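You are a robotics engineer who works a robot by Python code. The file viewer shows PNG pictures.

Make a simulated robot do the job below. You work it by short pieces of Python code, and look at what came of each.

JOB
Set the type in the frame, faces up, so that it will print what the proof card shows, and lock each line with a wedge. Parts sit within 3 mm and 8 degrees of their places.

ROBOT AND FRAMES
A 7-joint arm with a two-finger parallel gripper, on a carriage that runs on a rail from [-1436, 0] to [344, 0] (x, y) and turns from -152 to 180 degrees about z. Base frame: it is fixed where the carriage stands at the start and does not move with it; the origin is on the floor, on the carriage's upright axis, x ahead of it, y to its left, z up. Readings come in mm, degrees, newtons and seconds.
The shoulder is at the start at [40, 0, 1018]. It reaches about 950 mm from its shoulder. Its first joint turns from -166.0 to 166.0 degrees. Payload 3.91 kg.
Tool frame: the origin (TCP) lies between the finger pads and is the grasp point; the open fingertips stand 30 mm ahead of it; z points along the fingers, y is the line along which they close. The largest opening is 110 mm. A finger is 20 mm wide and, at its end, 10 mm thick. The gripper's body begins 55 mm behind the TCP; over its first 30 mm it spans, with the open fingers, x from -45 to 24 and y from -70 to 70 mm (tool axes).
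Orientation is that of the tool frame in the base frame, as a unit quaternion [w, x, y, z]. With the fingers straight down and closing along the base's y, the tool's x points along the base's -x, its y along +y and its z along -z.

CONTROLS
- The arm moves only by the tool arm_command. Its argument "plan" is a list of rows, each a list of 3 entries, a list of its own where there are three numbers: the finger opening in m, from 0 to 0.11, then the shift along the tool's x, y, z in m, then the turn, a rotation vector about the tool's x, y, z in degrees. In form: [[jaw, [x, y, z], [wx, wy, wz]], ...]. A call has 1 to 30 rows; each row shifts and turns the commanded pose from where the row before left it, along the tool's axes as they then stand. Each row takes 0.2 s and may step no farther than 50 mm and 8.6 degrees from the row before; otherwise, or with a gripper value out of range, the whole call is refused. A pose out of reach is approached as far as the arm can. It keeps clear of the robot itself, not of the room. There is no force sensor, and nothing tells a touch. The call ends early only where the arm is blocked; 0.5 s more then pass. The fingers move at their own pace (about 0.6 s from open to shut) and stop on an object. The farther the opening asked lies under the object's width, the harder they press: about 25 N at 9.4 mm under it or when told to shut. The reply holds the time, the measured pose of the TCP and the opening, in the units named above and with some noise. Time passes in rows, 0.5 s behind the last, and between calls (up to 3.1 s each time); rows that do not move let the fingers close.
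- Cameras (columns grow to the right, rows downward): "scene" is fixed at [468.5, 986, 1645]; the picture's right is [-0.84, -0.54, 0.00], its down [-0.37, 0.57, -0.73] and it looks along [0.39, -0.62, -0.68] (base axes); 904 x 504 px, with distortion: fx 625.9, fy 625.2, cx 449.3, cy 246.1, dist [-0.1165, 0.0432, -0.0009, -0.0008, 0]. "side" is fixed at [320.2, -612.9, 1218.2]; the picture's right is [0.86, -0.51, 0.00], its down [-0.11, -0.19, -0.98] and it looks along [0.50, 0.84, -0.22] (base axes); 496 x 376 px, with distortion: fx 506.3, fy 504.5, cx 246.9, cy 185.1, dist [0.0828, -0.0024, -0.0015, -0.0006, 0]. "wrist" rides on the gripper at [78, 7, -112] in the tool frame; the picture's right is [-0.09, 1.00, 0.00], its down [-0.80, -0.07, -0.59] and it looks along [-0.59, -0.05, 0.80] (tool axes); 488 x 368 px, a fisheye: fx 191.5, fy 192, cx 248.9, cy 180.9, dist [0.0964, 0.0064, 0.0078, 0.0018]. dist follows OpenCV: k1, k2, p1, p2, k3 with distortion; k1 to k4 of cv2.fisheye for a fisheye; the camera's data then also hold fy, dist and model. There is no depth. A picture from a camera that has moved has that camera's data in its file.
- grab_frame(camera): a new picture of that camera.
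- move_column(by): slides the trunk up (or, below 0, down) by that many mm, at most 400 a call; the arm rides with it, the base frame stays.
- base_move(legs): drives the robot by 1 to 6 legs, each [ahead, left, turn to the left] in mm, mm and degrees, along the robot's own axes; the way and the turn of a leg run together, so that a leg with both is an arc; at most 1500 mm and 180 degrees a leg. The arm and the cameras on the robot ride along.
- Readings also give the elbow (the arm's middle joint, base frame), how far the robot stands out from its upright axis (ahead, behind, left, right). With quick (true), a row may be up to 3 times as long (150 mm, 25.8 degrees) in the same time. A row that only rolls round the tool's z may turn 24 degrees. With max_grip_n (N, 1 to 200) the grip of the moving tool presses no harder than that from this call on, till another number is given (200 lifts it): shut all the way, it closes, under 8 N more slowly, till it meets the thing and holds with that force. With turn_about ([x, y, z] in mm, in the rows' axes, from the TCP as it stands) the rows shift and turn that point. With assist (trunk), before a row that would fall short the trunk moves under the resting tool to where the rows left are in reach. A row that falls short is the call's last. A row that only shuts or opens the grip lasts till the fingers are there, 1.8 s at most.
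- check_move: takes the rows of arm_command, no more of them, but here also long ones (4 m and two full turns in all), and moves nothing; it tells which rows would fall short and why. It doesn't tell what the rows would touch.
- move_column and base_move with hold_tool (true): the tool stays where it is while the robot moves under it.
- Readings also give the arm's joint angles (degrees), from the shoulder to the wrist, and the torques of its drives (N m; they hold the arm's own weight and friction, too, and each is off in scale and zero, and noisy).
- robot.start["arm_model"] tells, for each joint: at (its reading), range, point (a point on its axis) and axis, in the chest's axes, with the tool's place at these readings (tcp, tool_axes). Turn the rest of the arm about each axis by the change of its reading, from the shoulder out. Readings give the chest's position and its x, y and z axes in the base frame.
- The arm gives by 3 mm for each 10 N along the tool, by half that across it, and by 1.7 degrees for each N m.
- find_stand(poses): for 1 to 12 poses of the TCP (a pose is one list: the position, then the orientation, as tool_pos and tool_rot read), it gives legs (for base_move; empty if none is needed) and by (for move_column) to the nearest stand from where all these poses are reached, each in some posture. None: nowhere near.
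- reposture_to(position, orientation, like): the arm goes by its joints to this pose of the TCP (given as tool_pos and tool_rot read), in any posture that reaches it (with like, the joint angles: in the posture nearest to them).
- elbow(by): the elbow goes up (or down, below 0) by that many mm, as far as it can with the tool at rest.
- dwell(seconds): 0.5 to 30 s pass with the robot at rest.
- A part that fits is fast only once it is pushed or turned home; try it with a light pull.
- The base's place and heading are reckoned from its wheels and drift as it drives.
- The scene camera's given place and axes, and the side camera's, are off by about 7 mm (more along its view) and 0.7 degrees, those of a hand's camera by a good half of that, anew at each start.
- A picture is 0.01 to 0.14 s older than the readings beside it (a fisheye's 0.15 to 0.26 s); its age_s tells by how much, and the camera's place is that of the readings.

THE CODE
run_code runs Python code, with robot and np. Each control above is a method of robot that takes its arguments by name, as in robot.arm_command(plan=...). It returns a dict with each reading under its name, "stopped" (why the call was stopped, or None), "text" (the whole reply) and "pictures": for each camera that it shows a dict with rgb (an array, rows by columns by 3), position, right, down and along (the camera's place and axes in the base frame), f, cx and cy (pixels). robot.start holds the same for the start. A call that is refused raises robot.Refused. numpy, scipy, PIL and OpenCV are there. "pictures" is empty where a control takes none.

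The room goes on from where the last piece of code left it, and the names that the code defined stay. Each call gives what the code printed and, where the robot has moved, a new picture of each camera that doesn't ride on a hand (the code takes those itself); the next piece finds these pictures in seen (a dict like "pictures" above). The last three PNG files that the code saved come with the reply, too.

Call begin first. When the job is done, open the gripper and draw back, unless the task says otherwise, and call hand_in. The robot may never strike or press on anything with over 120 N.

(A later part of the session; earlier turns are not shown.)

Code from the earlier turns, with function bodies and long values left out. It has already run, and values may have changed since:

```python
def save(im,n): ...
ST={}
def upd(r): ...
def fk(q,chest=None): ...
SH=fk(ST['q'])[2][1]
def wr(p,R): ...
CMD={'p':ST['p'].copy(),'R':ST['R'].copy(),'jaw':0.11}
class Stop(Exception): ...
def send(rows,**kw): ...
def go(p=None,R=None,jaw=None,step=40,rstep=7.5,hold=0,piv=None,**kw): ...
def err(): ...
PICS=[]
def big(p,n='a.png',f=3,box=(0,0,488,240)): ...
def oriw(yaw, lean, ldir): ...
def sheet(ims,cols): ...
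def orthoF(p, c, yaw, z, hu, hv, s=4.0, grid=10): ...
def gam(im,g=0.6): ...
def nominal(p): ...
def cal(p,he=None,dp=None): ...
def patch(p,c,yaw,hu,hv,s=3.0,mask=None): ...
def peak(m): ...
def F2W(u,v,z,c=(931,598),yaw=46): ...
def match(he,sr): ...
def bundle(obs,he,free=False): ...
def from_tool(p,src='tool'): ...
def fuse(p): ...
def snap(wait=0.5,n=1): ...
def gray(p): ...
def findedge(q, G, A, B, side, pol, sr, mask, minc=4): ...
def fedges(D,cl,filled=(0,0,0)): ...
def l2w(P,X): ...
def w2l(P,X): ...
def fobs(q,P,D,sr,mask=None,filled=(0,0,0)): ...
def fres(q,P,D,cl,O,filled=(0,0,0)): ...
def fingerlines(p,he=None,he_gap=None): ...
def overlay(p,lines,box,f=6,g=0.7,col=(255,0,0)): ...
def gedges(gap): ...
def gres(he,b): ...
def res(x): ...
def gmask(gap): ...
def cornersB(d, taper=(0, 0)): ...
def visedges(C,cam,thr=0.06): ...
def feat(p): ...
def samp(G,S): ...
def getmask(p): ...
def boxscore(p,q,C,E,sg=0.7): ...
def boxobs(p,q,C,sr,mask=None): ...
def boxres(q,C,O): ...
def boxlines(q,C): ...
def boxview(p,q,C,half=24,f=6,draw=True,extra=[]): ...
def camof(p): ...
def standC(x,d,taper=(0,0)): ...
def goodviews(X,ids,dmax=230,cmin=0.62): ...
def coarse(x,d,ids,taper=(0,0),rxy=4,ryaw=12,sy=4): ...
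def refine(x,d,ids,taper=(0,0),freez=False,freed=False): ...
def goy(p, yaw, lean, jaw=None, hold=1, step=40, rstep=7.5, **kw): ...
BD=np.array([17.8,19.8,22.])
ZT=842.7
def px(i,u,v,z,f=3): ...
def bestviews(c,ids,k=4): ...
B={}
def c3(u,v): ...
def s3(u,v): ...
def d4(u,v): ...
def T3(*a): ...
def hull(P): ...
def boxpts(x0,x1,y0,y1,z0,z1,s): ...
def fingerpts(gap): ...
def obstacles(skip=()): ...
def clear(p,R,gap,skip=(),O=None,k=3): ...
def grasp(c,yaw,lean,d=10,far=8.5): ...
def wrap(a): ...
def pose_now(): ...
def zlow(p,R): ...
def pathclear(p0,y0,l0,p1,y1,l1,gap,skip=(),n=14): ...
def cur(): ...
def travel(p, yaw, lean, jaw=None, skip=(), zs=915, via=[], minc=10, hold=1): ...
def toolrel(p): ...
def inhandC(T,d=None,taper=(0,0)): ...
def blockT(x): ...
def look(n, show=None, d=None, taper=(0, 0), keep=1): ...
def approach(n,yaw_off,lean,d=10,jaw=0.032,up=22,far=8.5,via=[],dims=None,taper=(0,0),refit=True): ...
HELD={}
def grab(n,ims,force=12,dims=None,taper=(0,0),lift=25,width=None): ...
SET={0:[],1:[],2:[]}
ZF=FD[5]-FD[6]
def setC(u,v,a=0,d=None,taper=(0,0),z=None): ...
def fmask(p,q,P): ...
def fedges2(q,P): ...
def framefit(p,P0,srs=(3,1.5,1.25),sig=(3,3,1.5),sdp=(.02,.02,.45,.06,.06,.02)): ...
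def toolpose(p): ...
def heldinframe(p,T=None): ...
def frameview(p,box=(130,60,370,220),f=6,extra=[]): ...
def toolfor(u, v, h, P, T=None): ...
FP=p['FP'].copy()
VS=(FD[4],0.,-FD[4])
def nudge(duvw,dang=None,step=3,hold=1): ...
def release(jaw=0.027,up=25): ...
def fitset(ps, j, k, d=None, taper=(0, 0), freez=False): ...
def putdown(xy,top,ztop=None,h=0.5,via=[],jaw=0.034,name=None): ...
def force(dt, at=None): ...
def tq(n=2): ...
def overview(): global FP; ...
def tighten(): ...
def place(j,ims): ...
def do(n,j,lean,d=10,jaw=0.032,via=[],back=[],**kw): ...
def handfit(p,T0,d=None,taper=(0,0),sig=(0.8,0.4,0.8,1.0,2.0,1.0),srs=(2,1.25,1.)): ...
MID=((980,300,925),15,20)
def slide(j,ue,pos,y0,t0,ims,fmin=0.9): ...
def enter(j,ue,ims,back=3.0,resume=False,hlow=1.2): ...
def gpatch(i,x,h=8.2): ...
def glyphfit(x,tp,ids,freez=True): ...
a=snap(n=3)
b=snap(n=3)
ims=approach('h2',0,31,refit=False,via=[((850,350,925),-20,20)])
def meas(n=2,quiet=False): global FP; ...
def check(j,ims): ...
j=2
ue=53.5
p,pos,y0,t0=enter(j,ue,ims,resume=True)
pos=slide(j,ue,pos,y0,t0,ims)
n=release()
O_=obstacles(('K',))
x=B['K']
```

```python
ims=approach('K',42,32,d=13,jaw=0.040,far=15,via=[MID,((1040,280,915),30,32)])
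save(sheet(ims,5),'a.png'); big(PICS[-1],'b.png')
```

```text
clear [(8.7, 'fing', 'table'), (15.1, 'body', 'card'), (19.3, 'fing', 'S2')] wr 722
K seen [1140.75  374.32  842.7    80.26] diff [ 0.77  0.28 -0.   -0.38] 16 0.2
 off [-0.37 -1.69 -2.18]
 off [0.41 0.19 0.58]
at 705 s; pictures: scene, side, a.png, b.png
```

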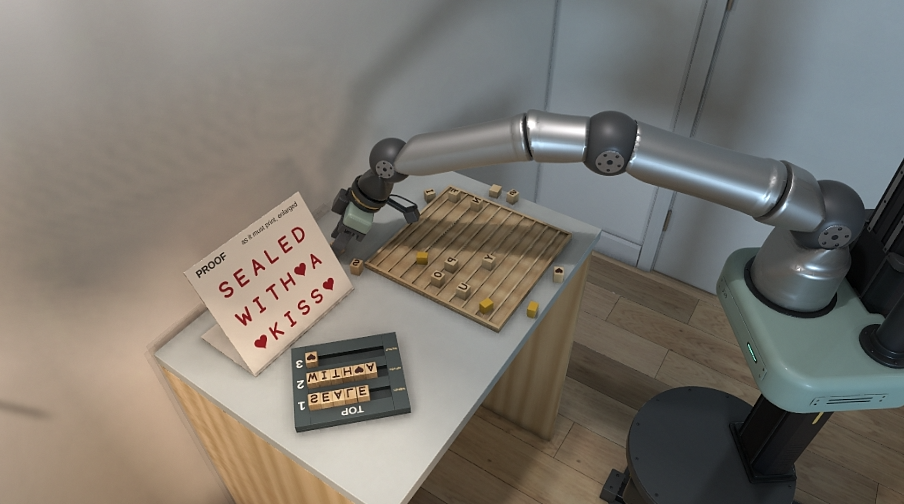

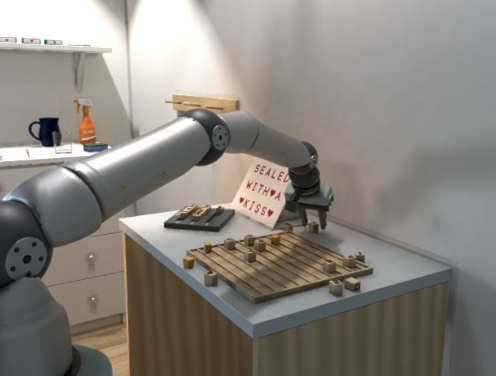

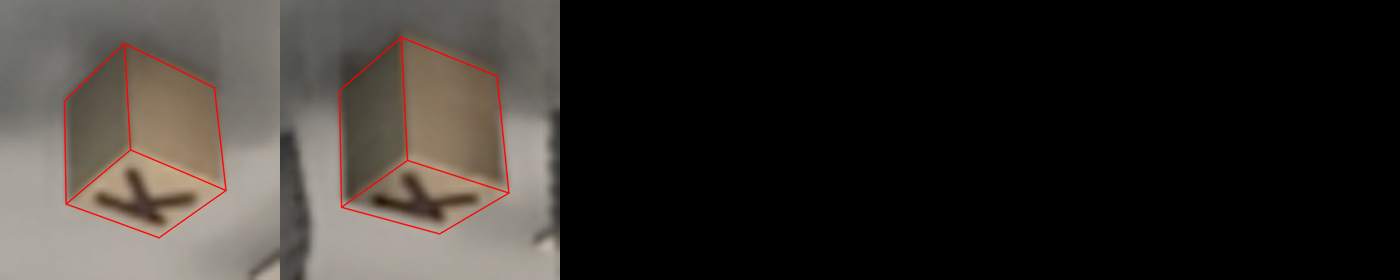

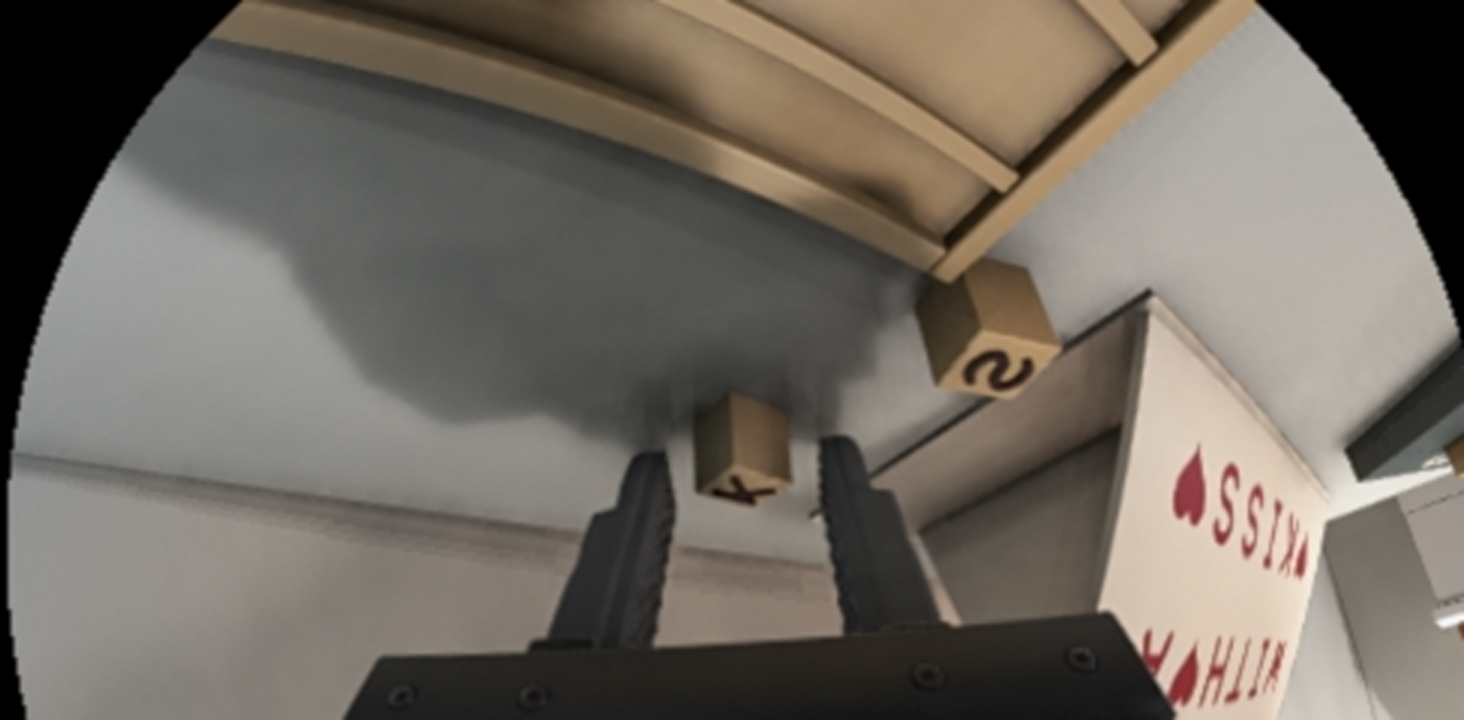

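```python
upd(robot.arm_command(plan=[[0.0,[0,0,0],[0,0,0]]]*3,max_grip_n=9)); CMD['jaw']=0.0; print(ST['gap'])
p0,y0,l0=cur(); goy(p0+[0,0,4],y0,l0,step=2); p=snap(); print(ST['gap']); v1=overlay(p,[],(215,120,281,186),5)
if ST['gap']<15: raise Stop()
dxy=np.array([-22,-100,0.])
goy(p0+dxy+[0,0,4],y0,l0,step=12); goy(p0+dxy,y0,l0,step=2); p=snap(); print(ST['gap'],err()); v2=overlay(p,[],(215,120,281,186),5)
go(jaw=0.042,hold=2); goy(CMD['p']+[0,0,30],y0,l0,step=10)
B['K'][:2]+=dxy[:2]
p=snap(n=2); x=coarse(B['K'],BD,[p['id']],rxy=4,ryaw=45,sy=5); x,_,_,k,rms=refine(x,BD,[p['id']]); print(x,k,rms)
save(sheet([v1,v2,boxview(p,camof(p),standC(x,BD),33,5)],3),'a.png')
```

```text
26.1
26.1
26.1 (array([ 1.8 , -0.69, -0.66]), array([0.45, 0.09, 0.06]))
[1117.72  272.15  842.7    80.75] 14 0.20841265426186523
at 714 s; pictures: scene, side, a.png
```

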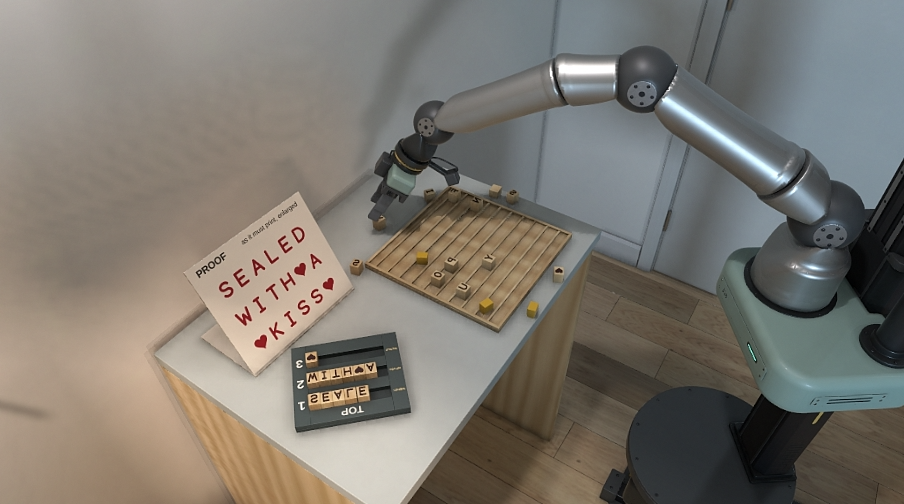

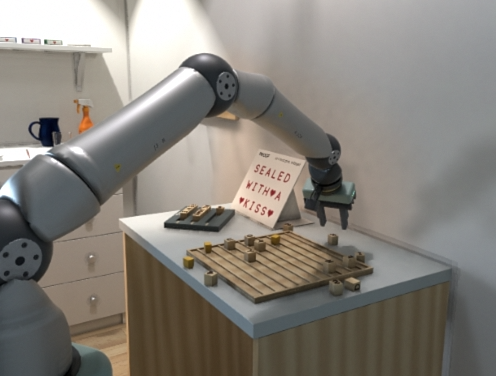

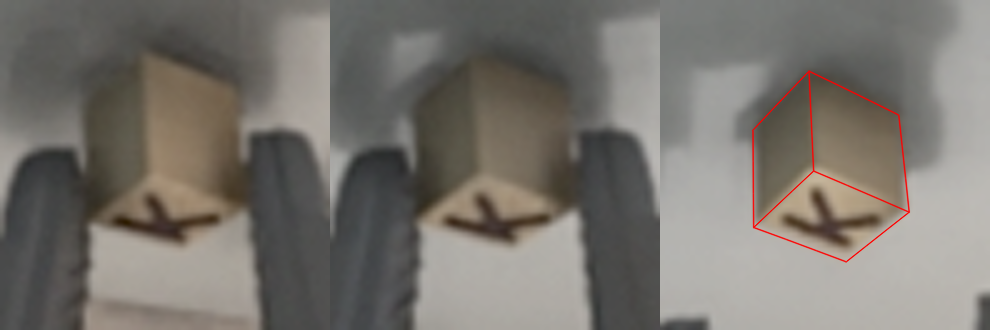

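```python
B['K']=x
ims=do('K',2,26,back=[MID]); save(sheet(ims,5),'a.png')
```

```text
clear [(11.7, 'fing', 'table'), (24.1, 'fing', 'tray'), (60.3, 'body', 'I2')] wr 691
K seen [1117.53  272.76  842.7    79.74] diff [-0.19  0.61 -0.   -1.01] 14 0.25
 off [ 0.72  0.23 -0.65]
 off [ 0.09 -0.45 -1.33]
in tool before closing [-2.89 -0.75 25.77]
gap 19.4 19.4 hand fit [-0.29 -0.05  0.19 -0.02  2.11  0.34] 11 0.14
frame [923.41 597.9   45.46] 48 0.17
wr 723 lean 26.1
  hover [ 32.4  -40.07  11.5 ] [ 0.43 -0.12  0.2 ]
  entry [ 32.47 -40.14   6.69] F [ 0.2   0.08 -0.19] slip [ 0.04  0.05  0.02  0.09 -0.07 -0.15]
  low [ 32.6  -40.26   1.68] F [-0.1  -0.01  0.02] slip [ 0.01  0.01  0.04  0.32 -0.27 -0.46]
  slide [ 34.63 -39.51  -0.33] F [ 0.09 -0.41 -0.26] slip [-0.29  0.04  0.29  0.   -1.18 -0.24]
  slide [ 35.65 -39.62  -0.28] F [ 0.22  0.05 -0.29] slip [-0.26  0.03  0.25 -0.06 -1.07 -0.12]
  slide [ 35.6  -39.71  -0.22] F [ 0.22 -0.02 -0.24] slip [-0.39  0.    0.4   0.08 -1.32 -0.62]
  slide [ 36.23 -39.83  -0.11] F [-0.83  0.43 -0.07] slip [-0.19 -0.08  0.34  0.05 -0.77 -0.08]
  slide [ 36.34 -40.06  -0.26] F [-2.73  0.25  0.45] slip [-0.47  0.    0.35 -0.06 -1.48 -0.25]
set K [ 35.31 -39.9    0.25 850.76] 6 0.16 frame [923.68 597.58  45.48] 30 0.06
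at 754 s; pictures: scene, side, a.png
```

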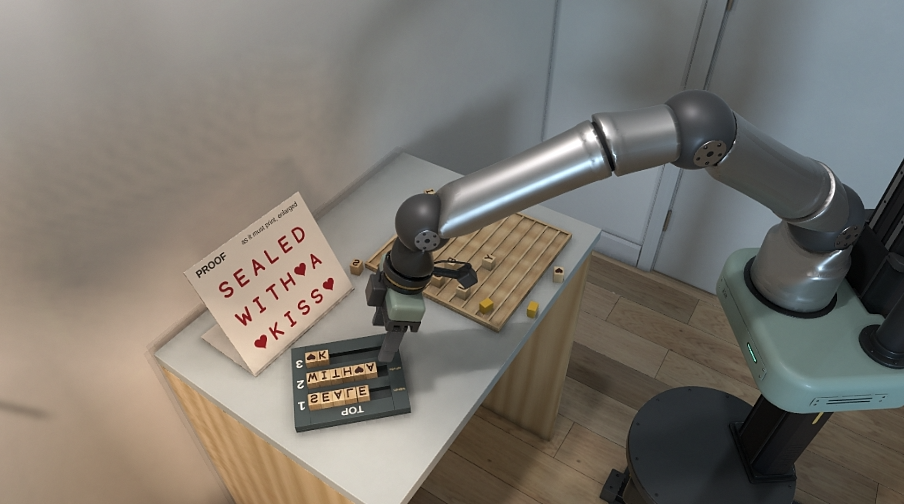

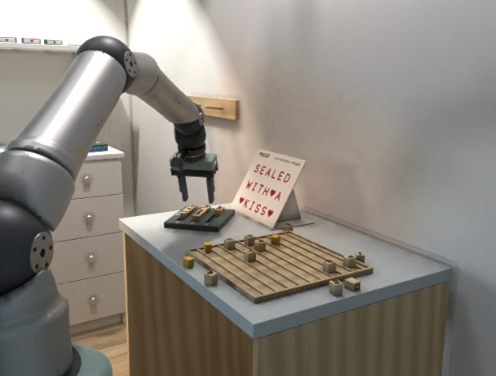

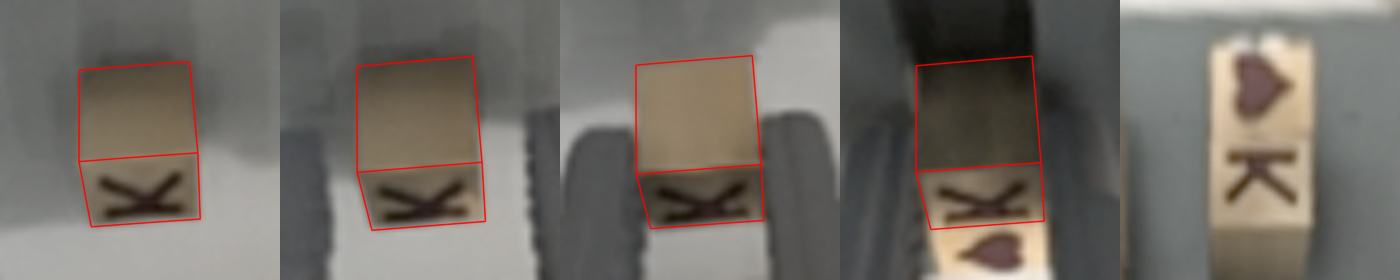

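```python
ims=do('I2',2,22,d=8.5,jaw=0.028,up=30,via=[MID],back=[MID]); save(sheet(ims,5),'a.png')
```

```text
clear [(1.2, 'fing', 'tray'), (6.9, 'fing', 'F'), (13.2, 'fing', 'table')] wr 653
I2 seen [1080.53  146.04  842.7    55.46] diff [-1.14  0.42  0.   -1.62] 13 0.43
 off [-0.99  0.47 -2.84]
 off [ 0.82 -0.41 -0.02]
in tool before closing [-3.42  0.16 24.46]
gap 19.4 19.4 hand fit [-0.29  0.09  0.19 -0.11  1.6   0.08] 8 0.09
frame [923.58 597.15  45.55] 57 0.22
wr 719 lean 22.4
  hover [ 14.5  -40.02  12.5 ] [ 0.31 -0.1   0.44]
  entry [ 13.76 -40.     7.73] F [ 0.04 -0.05 -0.06] slip [-0.09 -0.19  0.2  -0.17 -0.15 -0.02]
  low [ 13.93 -39.44   1.82] F [-0.12 -0.07  0.03] slip [-0.17  0.07  0.18 -0.1  -0.87  0.11]
  slide [ 16.81 -40.01   0.69] F [-0.94  0.07  0.1 ] slip [-0.18 -0.27  0.2   0.05 -0.96 -0.14]
  seat [ 16.82 -39.98   0.72] F [-1.07  0.06 -0.09]
set I2 [ 17.9  -39.9    0.62 850.77] 8 0.41 frame [923.6  597.94  45.48] 34 0.14
at 791 s; pictures: scene, side, a.png
```

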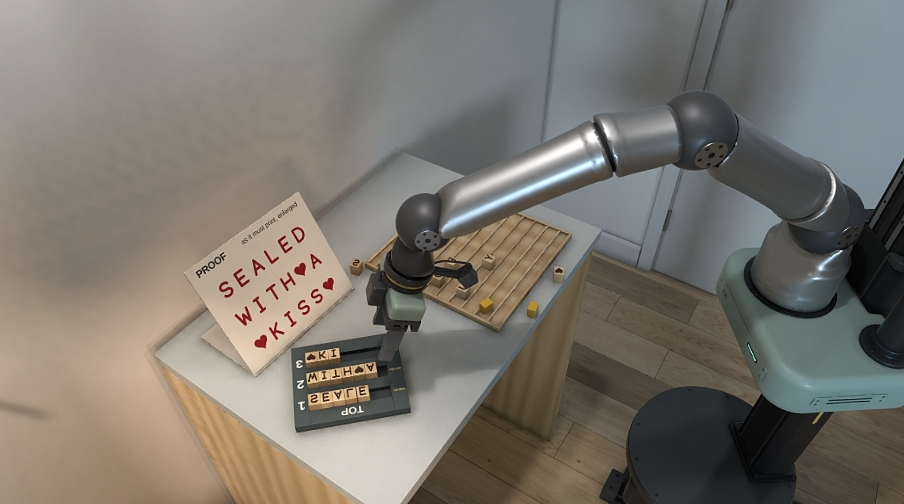

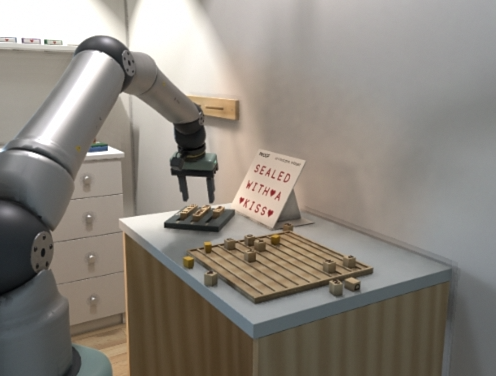

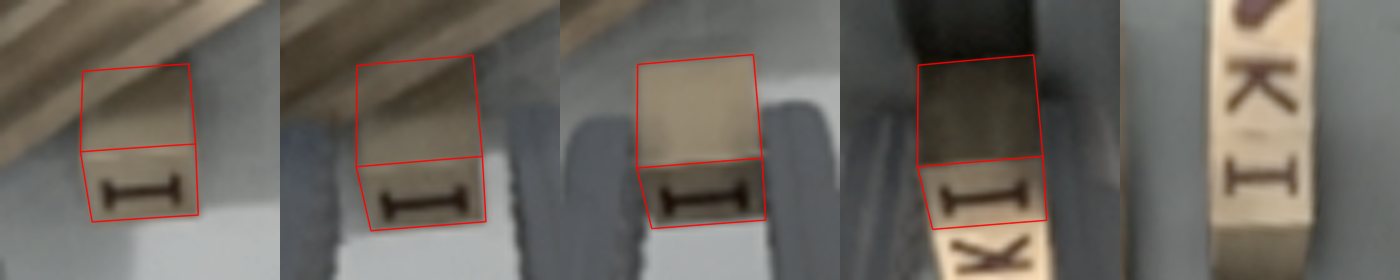

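```python
def approach(n,yaw_off,lean,d=10,jaw=0.032,up=22,far=8.5,via=[],dims=None,taper=(0,0),refit=True,vjaw=0.05):
    x=B[n]; az=np.degrees(np.arctan2(x[1]-SH[1],x[0]-SH[0])); yaw=az+wrap(x[3]-90+yaw_off-az)
    g,R=grasp(x,yaw,lean,d,far); O=obstacles((n,)); print('clear',clear(g,R,jaw*1000,O=O),'wr',round(wr(g,R)))
    c=min(clear(g+[0,0,h],R,vjaw*1000,O=O,k=1)[0] for h in(up-4,up,up+15,up+30)); print('above',c)
    if c[0]<4: raise Stop()
    ims=[]
    travel(g+[0,0,up],yaw,lean,jaw=vjaw,skip=(n,),via=via)
    p,x1,k,rms=look(n,ims,dims,taper); print(n,'seen',x1,'diff',x1-x,k,round(rms,2))
    if refit:
        if np.linalg.norm(x1[:2]-x[:2])>3.5 or abs(x1[3]-x[3])>7 or k<7: save(sheet(ims,4),'a.png'); raise Stop()
        x=np.r_[x1[:3],(x[3]+x1[3])/2]; B[n]=x
    yaw=az+wrap(x[3]-90+yaw_off-az); g,R=grasp(x,yaw,lean,d,far)
    e=p['fp']-CMD['p']
    goy(g-e+[0,0,up-4],yaw,lean,jaw=jaw,hold=2)
    goy(g-e+[0,0,2],yaw,lean,step=7,hold=1)
    for it in range(2):
        p=snap(n=1); e=g-p['fp']; print(' off',e)
        if it==1 and np.abs(e).max()<0.7: break
        goy(CMD['p']+e,yaw,lean,hold=1)
    p=snap(n=2); ims.append(boxview(p,camof(p),standC(x,BD if dims is None else dims,taper),28,5))
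    return ims
g,R=grasp(B['S2'],14,24,8.5); O_=obstacles(('S2',))
for h in(0,10,20,30,50): print(h,clear(g+[0,0,h],R,28,O=O_))
V=((1000,370,918),14,24)
ims=approach('S2',0,24,d=8.5,jaw=0.028,vjaw=0.028,up=26,via=[V]); save(sheet(ims,5),'a.png'); big(PICS[-1],'b.png')
```

```text
0 [(1.2, 'fing', 'tray'), (7.5, 'fing', 'card'), (13.2, 'fing', 'table')]
10 [(9.6, 'fing', 'card'), (11.2, 'fing', 'tray'), (23.2, 'fing', 'table')]
20 [(9.9, 'fing', 'card'), (21.2, 'fing', 'tray'), (33.2, 'fing', 'table')]
30 [(9.9, 'fing', 'card'), (31.2, 'fing', 'tray'), (42.4, 'body', 'card')]
50 [(11.0, 'fing', 'card'), (50.1, 'body', 'card'), (51.2, 'fing', 'tray')]
clear [(1.2, 'fing', 'tray'), (7.5, 'fing', 'card'), (13.2, 'fing', 'table')] wr 697
above (9.9, 'fing', 'card')
S2 seen [1073.54  396.03  842.7   104.07] diff [0.43 0.06 0.   0.1 ] 14 0.34
 off [-1.   -0.08 -2.07]
 off [ 0.29  0.12 -0.02]
at 799 s; pictures: scene, side, a.png, b.png
```

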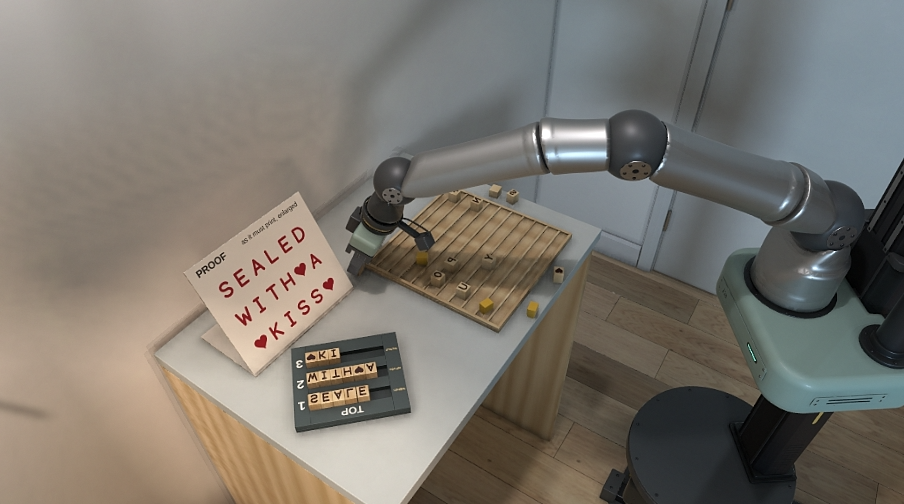

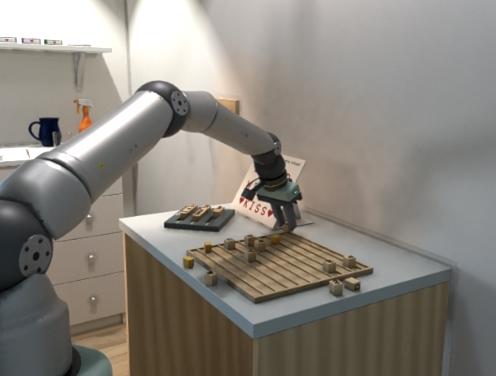

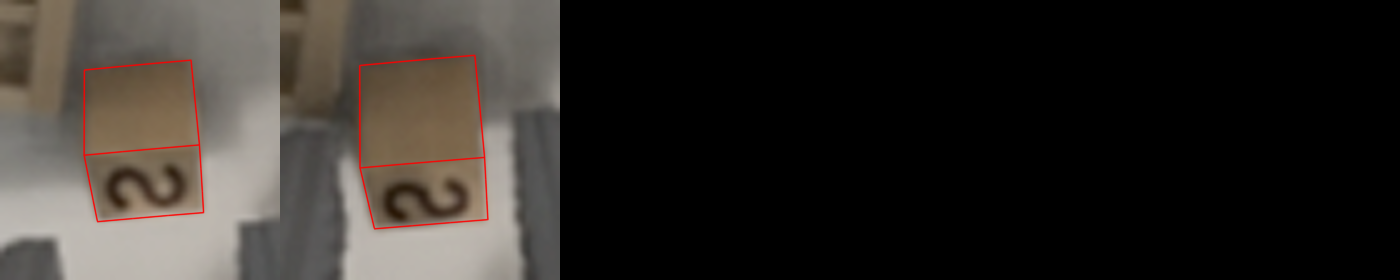

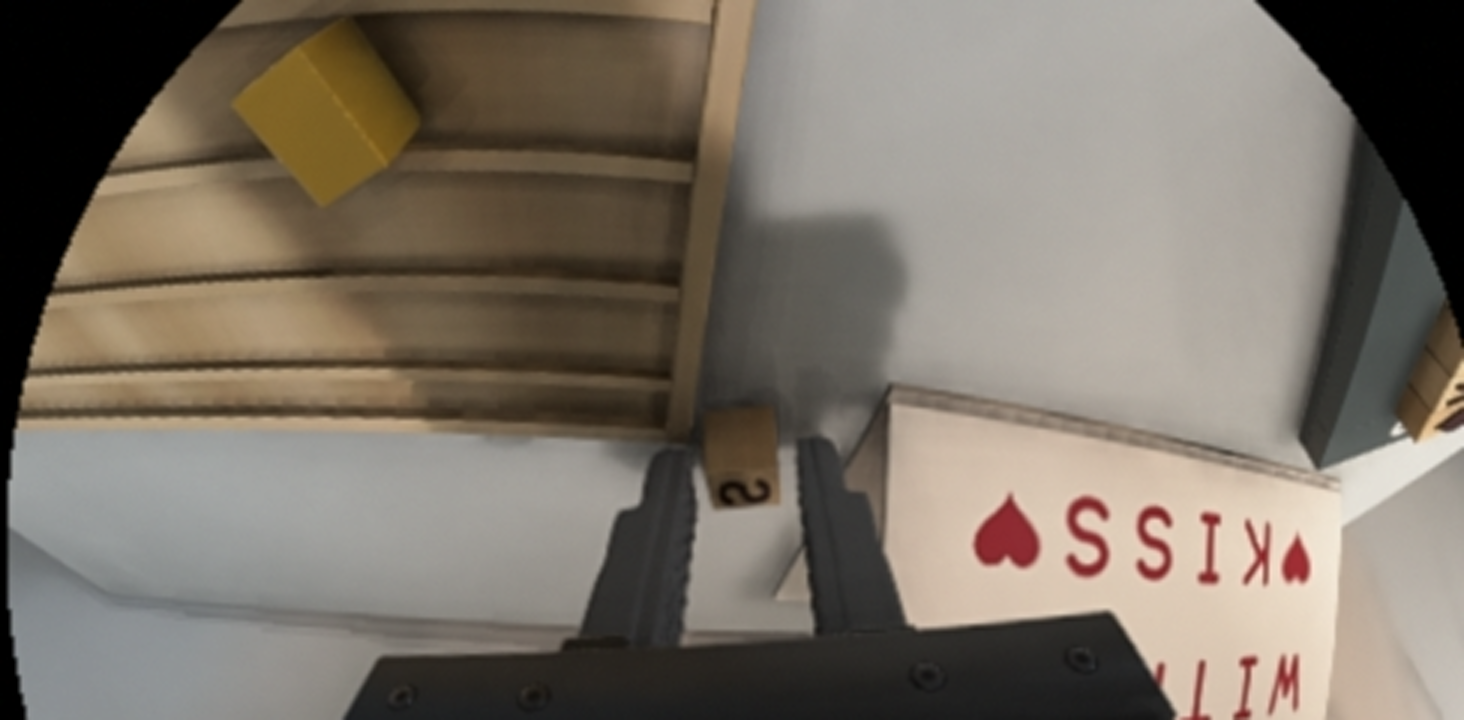

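```python
grab('S2',ims); tighten(); travel(*V); place(2,ims); save(sheet(ims,5),'a.png')
```

```text
in tool before closing [-2.82 -0.33 26.39]
gap 19.4 19.4 hand fit [-0.58 -0.09  0.17 -0.18  2.23  0.4 ] 11 0.22
frame [924.85 597.65  45.49] 57 0.25
wr 695 lean 24.3
  hover [ -4.34 -40.67  12.79] [ 0.32 -0.18  0.13]
  hover [ -2.8  -39.51  11.87] [ 0.3  -0.2   0.12]
  hover [ -2.96 -40.65  12.02] [ 0.29 -0.14  0.13]
  hover [ -3.93 -40.68  11.97] [ 0.35 -0.18  0.13]
  hover [ -3.49 -39.75  11.46] [ 0.32 -0.18  0.13]
  entry [ -3.52 -39.86   7.82] F [-0.03 -0.04 -0.13] slip [-0.01 -0.05  0.06 -0.04  0.14 -0.31]
  low [ -3.07 -39.67   1.12] F [-0.17 -1.69 -0.02] slip [-0.12  0.06  0.23  0.37 -1.2  -0.25]
  slide [ -2.02 -39.8    0.37] F [ 0.19  1.84 -0.1 ] slip [-0.12 -0.05  0.23 -0.01 -1.06 -0.29]
  slide [ -0.99 -39.66  -0.51] F [-0.17  0.55  0.21] slip [-0.23  0.03  0.2   0.14 -1.67 -0.15]
  slide [ -0.91 -39.66  -0.53] F [-0.1   0.21  0.11] slip [-0.24  0.09  0.16  0.2  -1.74 -0.12]
  slide [  0.   -39.69  -0.49] F [-0.01  1.72  0.13] slip [-0.21 -0.01  0.23 -0.09 -1.37 -0.43]
  slide [ -0.01 -39.84  -0.48] F [0.07 1.68 0.11] slip [-0.25  0.02  0.23  0.29 -1.62 -0.17]
  slide [  0.53 -40.07  -0.47] F [-1.64  1.78 -0.08] slip [-0.25  0.02  0.07  0.42 -1.97 -0.2 ]
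set S2 [ -0.49 -39.62   0.47 850.77] 8 0.4 frame [924.6  597.76  45.47] 49 0.23
at 837 s; pictures: scene, side, a.png
```

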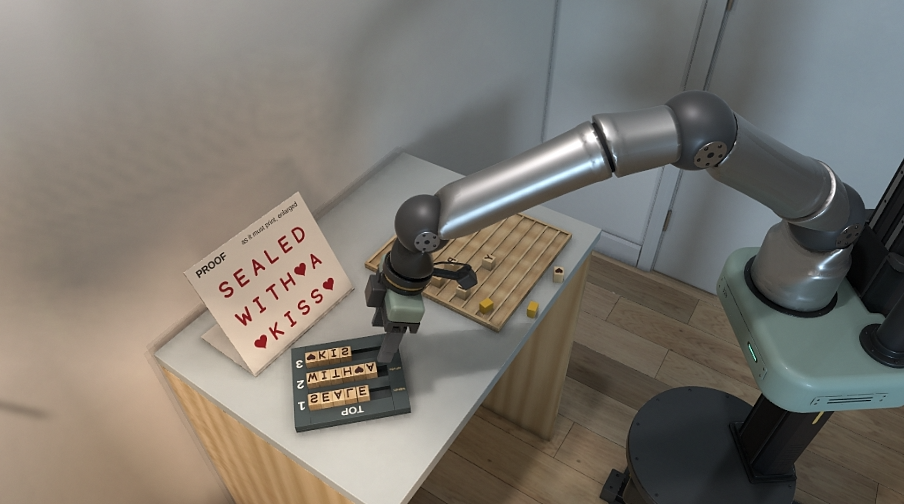

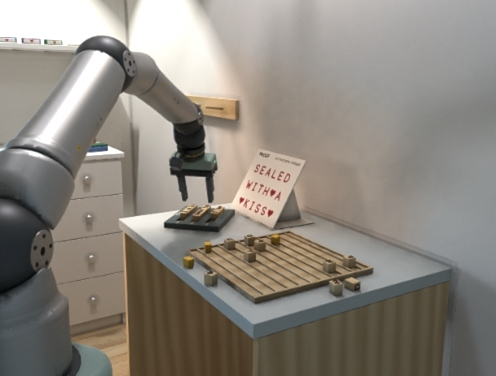

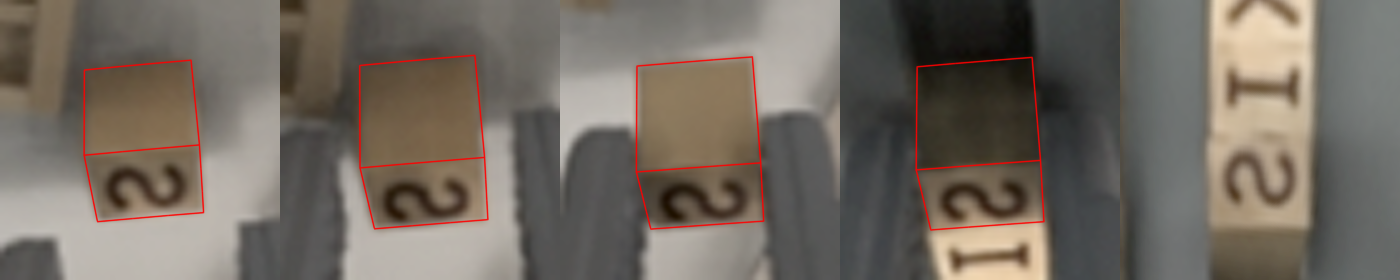

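```python
V=((900,250,925),10,20)
ims=do('S3',2,20,via=[V],back=[V]); save(sheet(ims,5),'a.png')
```

```text
clear [(10.6, 'fing', 'tray'), (11.7, 'fing', 'table'), (15.0, 'fing', 'D')] wr 480
above (17.7, 'fing', 'D')
S3 seen [934.61  53.19 842.7   77.49] diff [-0.07  0.13 -0.   -1.98] 14 0.32
 off [ 0.61  0.45 -2.78]
 off [ 0.11 -0.53 -0.1 ]
in tool before closing [-3.37 -0.79 24.32]
gap 19.2 19.2 hand fit [ 0.01  0.13  0.21  0.03  1.8  -0.07] 8 0.39
frame [923.72 597.99  45.56] 51 0.26
wr 692 lean 20.3
  hover [-21.61 -40.54  11.13] [ 0.2  -0.29  0.39]
  hover [-21.66 -40.56  11.12] [ 0.21 -0.26  0.39]
  hover [-22.51 -39.74  11.33] [ 0.17 -0.23  0.39]
  entry [-22.55 -39.69   8.24] F [-0.01  0.13 -0.01] slip [-0.19  0.04 -0.15  0.25  1.07 -0.29]
  low [-21.78 -39.8    0.67] F [-0.08  0.01  0.06] slip [-0.34  0.06 -0.28  0.16  0.26 -0.05]
  slide [-18.47 -39.6    0.43] F [-0.55 -0.48  0.06] slip [-0.34  0.44 -0.21  0.03  0.3   0.21]
  slide [-18.03 -39.67   0.25] F [-1.58  0.29  1.91] slip [-0.34  0.38 -0.27  0.15  0.06  0.07]
set S3 [-18.94 -39.51   0.04 850.76] 8 0.18 frame [923.64 597.13  45.51] 50 0.15
at 877 s; pictures: scene, side, a.png
```

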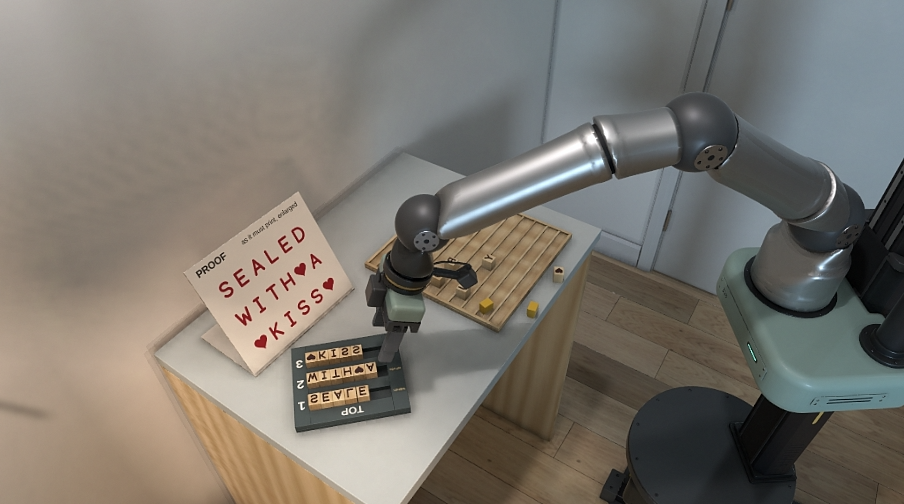

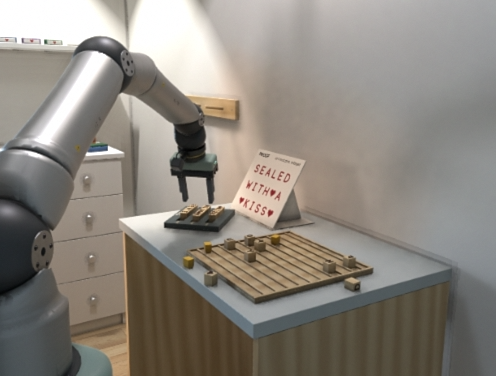

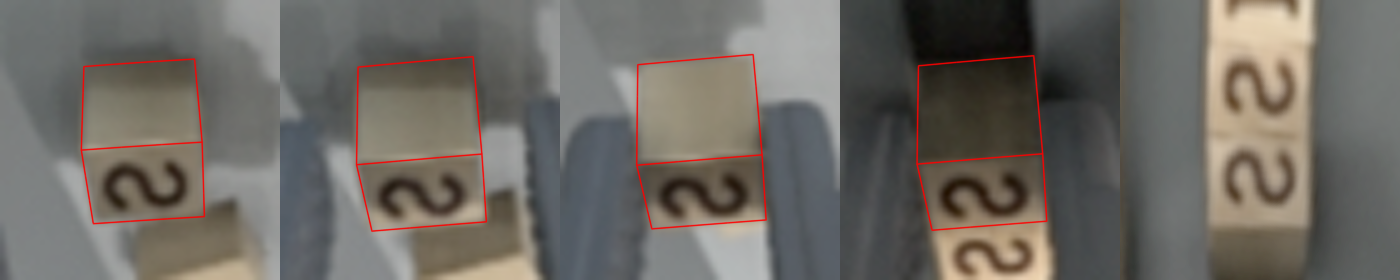

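```python
assert len(SET[2])==5 and not HELD
ims=do('h3',2,20); save(sheet(ims,5),'b.png'); print(ST['q'])
```

```text
clear [(7.6, 'fing', 'tray'), (11.7, 'fing', 'table'), (60.2, 'fing', 'w1')] wr 338
above (18.6, 'fing', 'tray')
h3 seen [751.93 208.57 842.7  117.46] diff [0.12 0.23 0.   1.27] 14 0.24
 off [-1.52  0.02 -1.34]
 off [ 0.26  0.07 -0.28]
in tool before closing [-2.94 -0.44 24.45]
gap 19.0 19.0 hand fit [ 0.19 -0.1   0.1  -0.2   0.92  0.34] 8 0.29
frame [924.03 598.3   45.54] 48 0.23
wr 675 lean 20.3
  hover [-40.01 -40.56  12.27] [ 0.25 -0.17  0.38]
  hover [-39.72 -39.69  11.88] [ 0.25 -0.19  0.38]
  entry [-38.86 -39.61   6.54] F [ 0.28 -1.8  -0.21] slip [ 0.08  0.06  0.16  0.14 -0.58 -0.32]
  low [-38.85 -39.59   0.36] F [-0.62 -2.03  0.4 ] slip [-0.08  0.23  0.1   0.07 -0.47 -0.31]
  slide [-37.53 -39.6    0.5 ] F [ 0.01 -0.39 -0.47] slip [-0.15  0.28 -0.03  0.14 -0.2  -0.43]
  slide [-37.47 -39.6    0.53] F [ 0.18 -0.41 -0.36] slip [-0.1   0.14 -0.06  0.28 -0.27 -0.56]
  slide [-37.38 -39.65   0.43] F [ 0.38  1.34 -0.37] slip [-0.13  0.26 -0.02  0.12 -0.19 -0.36]
  slide [-36.38 -39.75   0.43] F [ 0.54  2.27 -0.5 ] slip [-0.16  0.23 -0.01  0.07 -0.21 -0.27]
  slide [-36.41 -39.88   0.45] F [ 0.39  2.19 -0.35] slip [-0.08  0.22 -0.02  0.17 -0.14 -0.44]
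  slide [-35.59 -39.65   0.33] F [-0.65  0.96 -0.88] slip [-0.16  0.21  0.01  0.14 -0.37 -0.41]
  slide [-35.5  -39.62   0.36] F [-0.64  0.54 -0.83] slip [-0.15  0.19  0.03  0.09 -0.34 -0.33]
set h3 [-36.82 -39.45   2.49 850.76] 8 0.51 frame [923.5  598.31  45.52] 50 0.1
[-17.1  50.6 -12.6  64.4  13.6  48.1  -7.4]
at 920 s; pictures: scene, side, b.png
```

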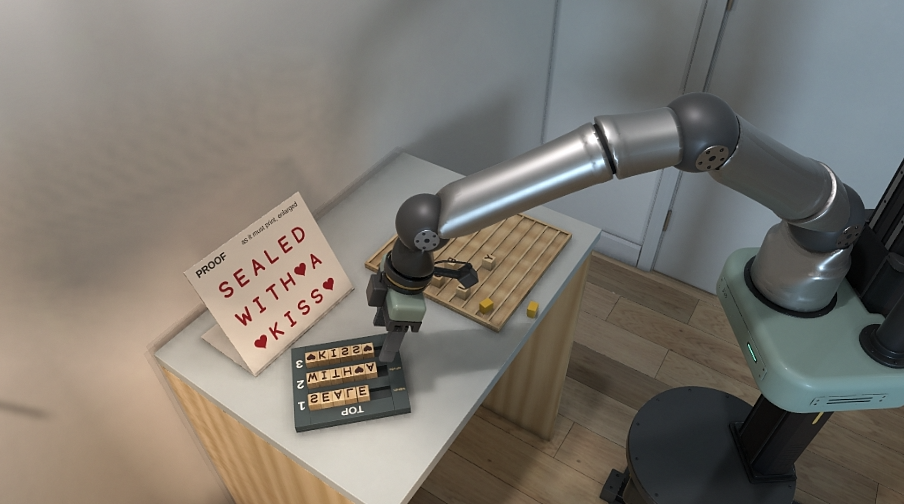

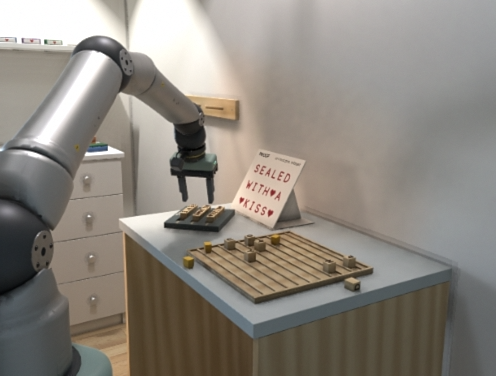

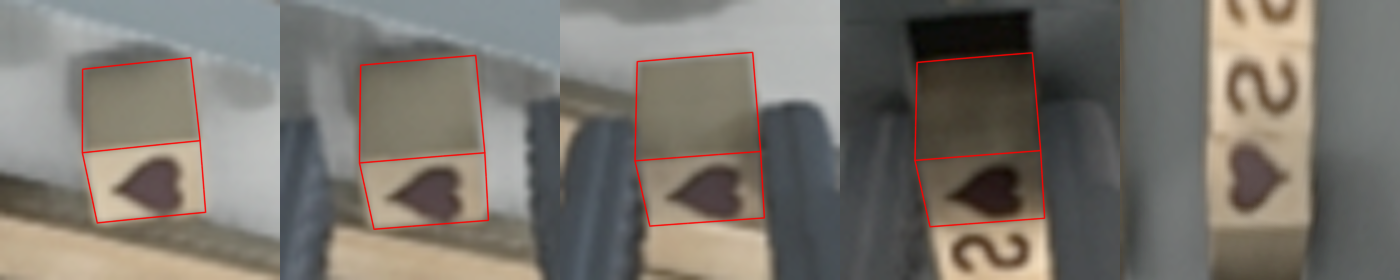

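```python
DL=np.array([22,19.8,17.8]); x=np.array([974.7,50.5,ZT-22+17.8,10.])
travel([985,45,900],95,25,jaw=0.08,via=[((900,250,925),45,15)]); a=snap(n=3)
ids=[26,27,28,a['id']]
x=coarse(x,DL,ids,rxy=4,ryaw=16,sy=4); x,_,_,k,rms=refine(x,DL,ids); print(x,k,rms); XD=x
save(sheet([boxview(PICS[i],camof(PICS[i]),standC(x,DL),24,7) for i in ids],4),'a.png'); big(a,'b.png')
```

```text
[975.99  53.95 838.5    5.34] 64 0.33294612675339347
at 926 s; pictures: scene, side, a.png, b.png
```

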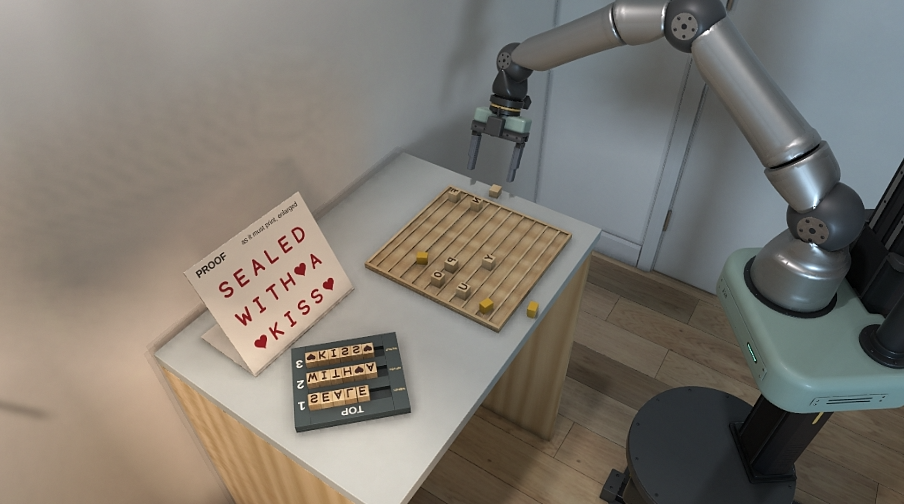

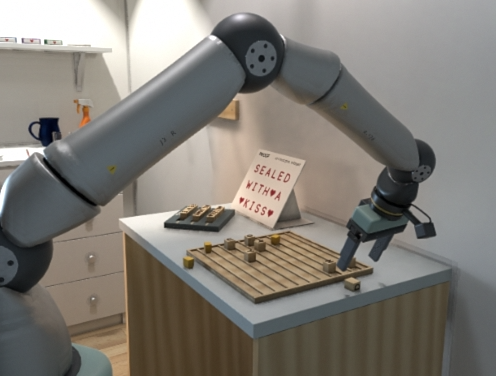

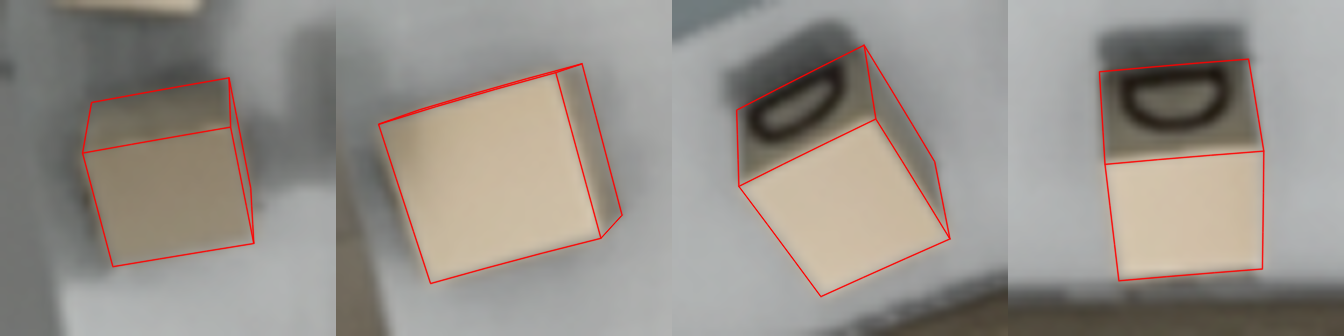

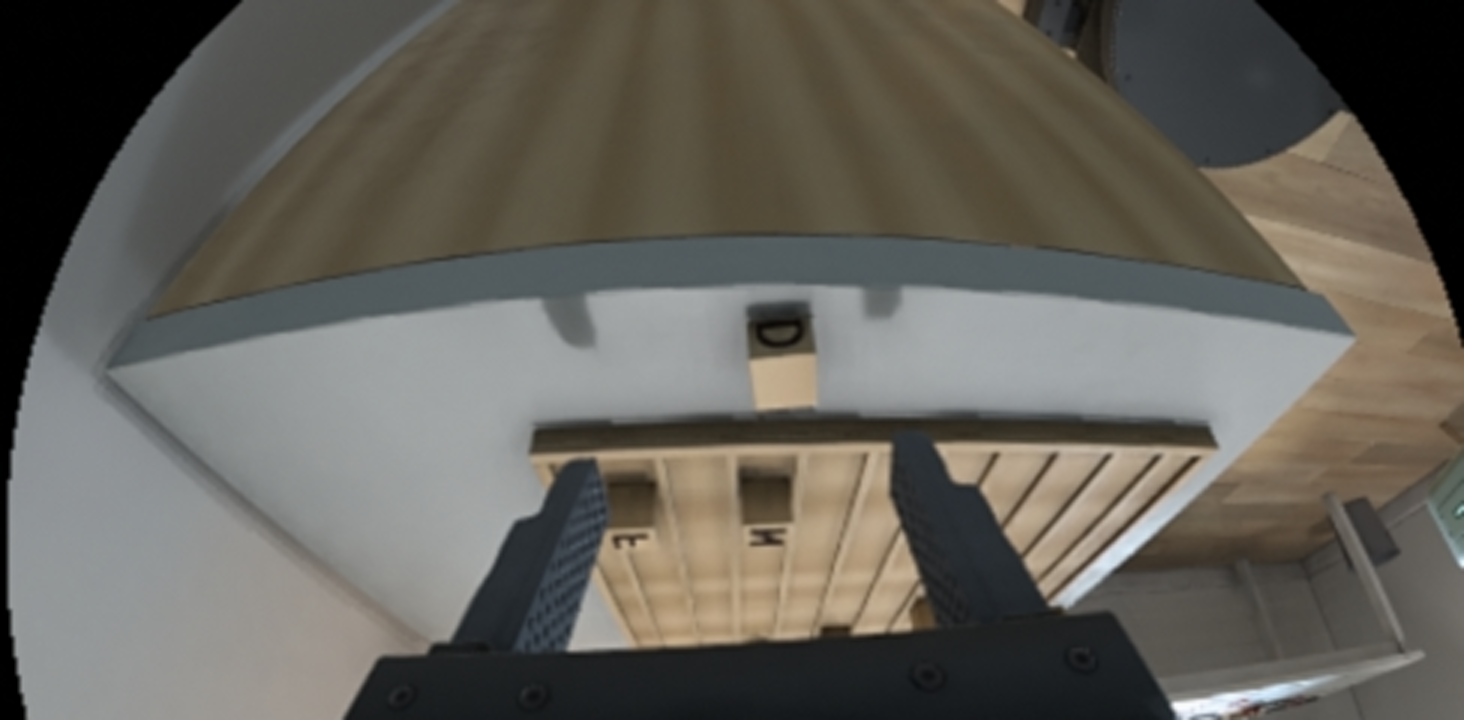

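```python
B['D']=XD.copy()
ims=approach('D',180,50,d=13,far=3.2,dims=DL,up=22,refit=False)
save(sheet(ims,5),'a.png'); big(PICS[-1],'b.png'); print(ST['q'])
```

```text
clear [(4.5, 'fing', 'table'), (30.1, 'fing', 'tray'), (53.0, 'body', 'table')] wr 633
above (22.5, 'fing', 'table')
D seen [975.26  53.83 838.5    6.62] diff [-0.73 -0.12 -0.    1.28] 14 0.23
 off [-0.78  0.   -2.61]
 off [ 0.76 -0.19  1.41]
[  60.7   58.4   20.5   74.9   32.1   69.4 -124.7]
at 934 s; pictures: scene, side, a.png, b.png
```

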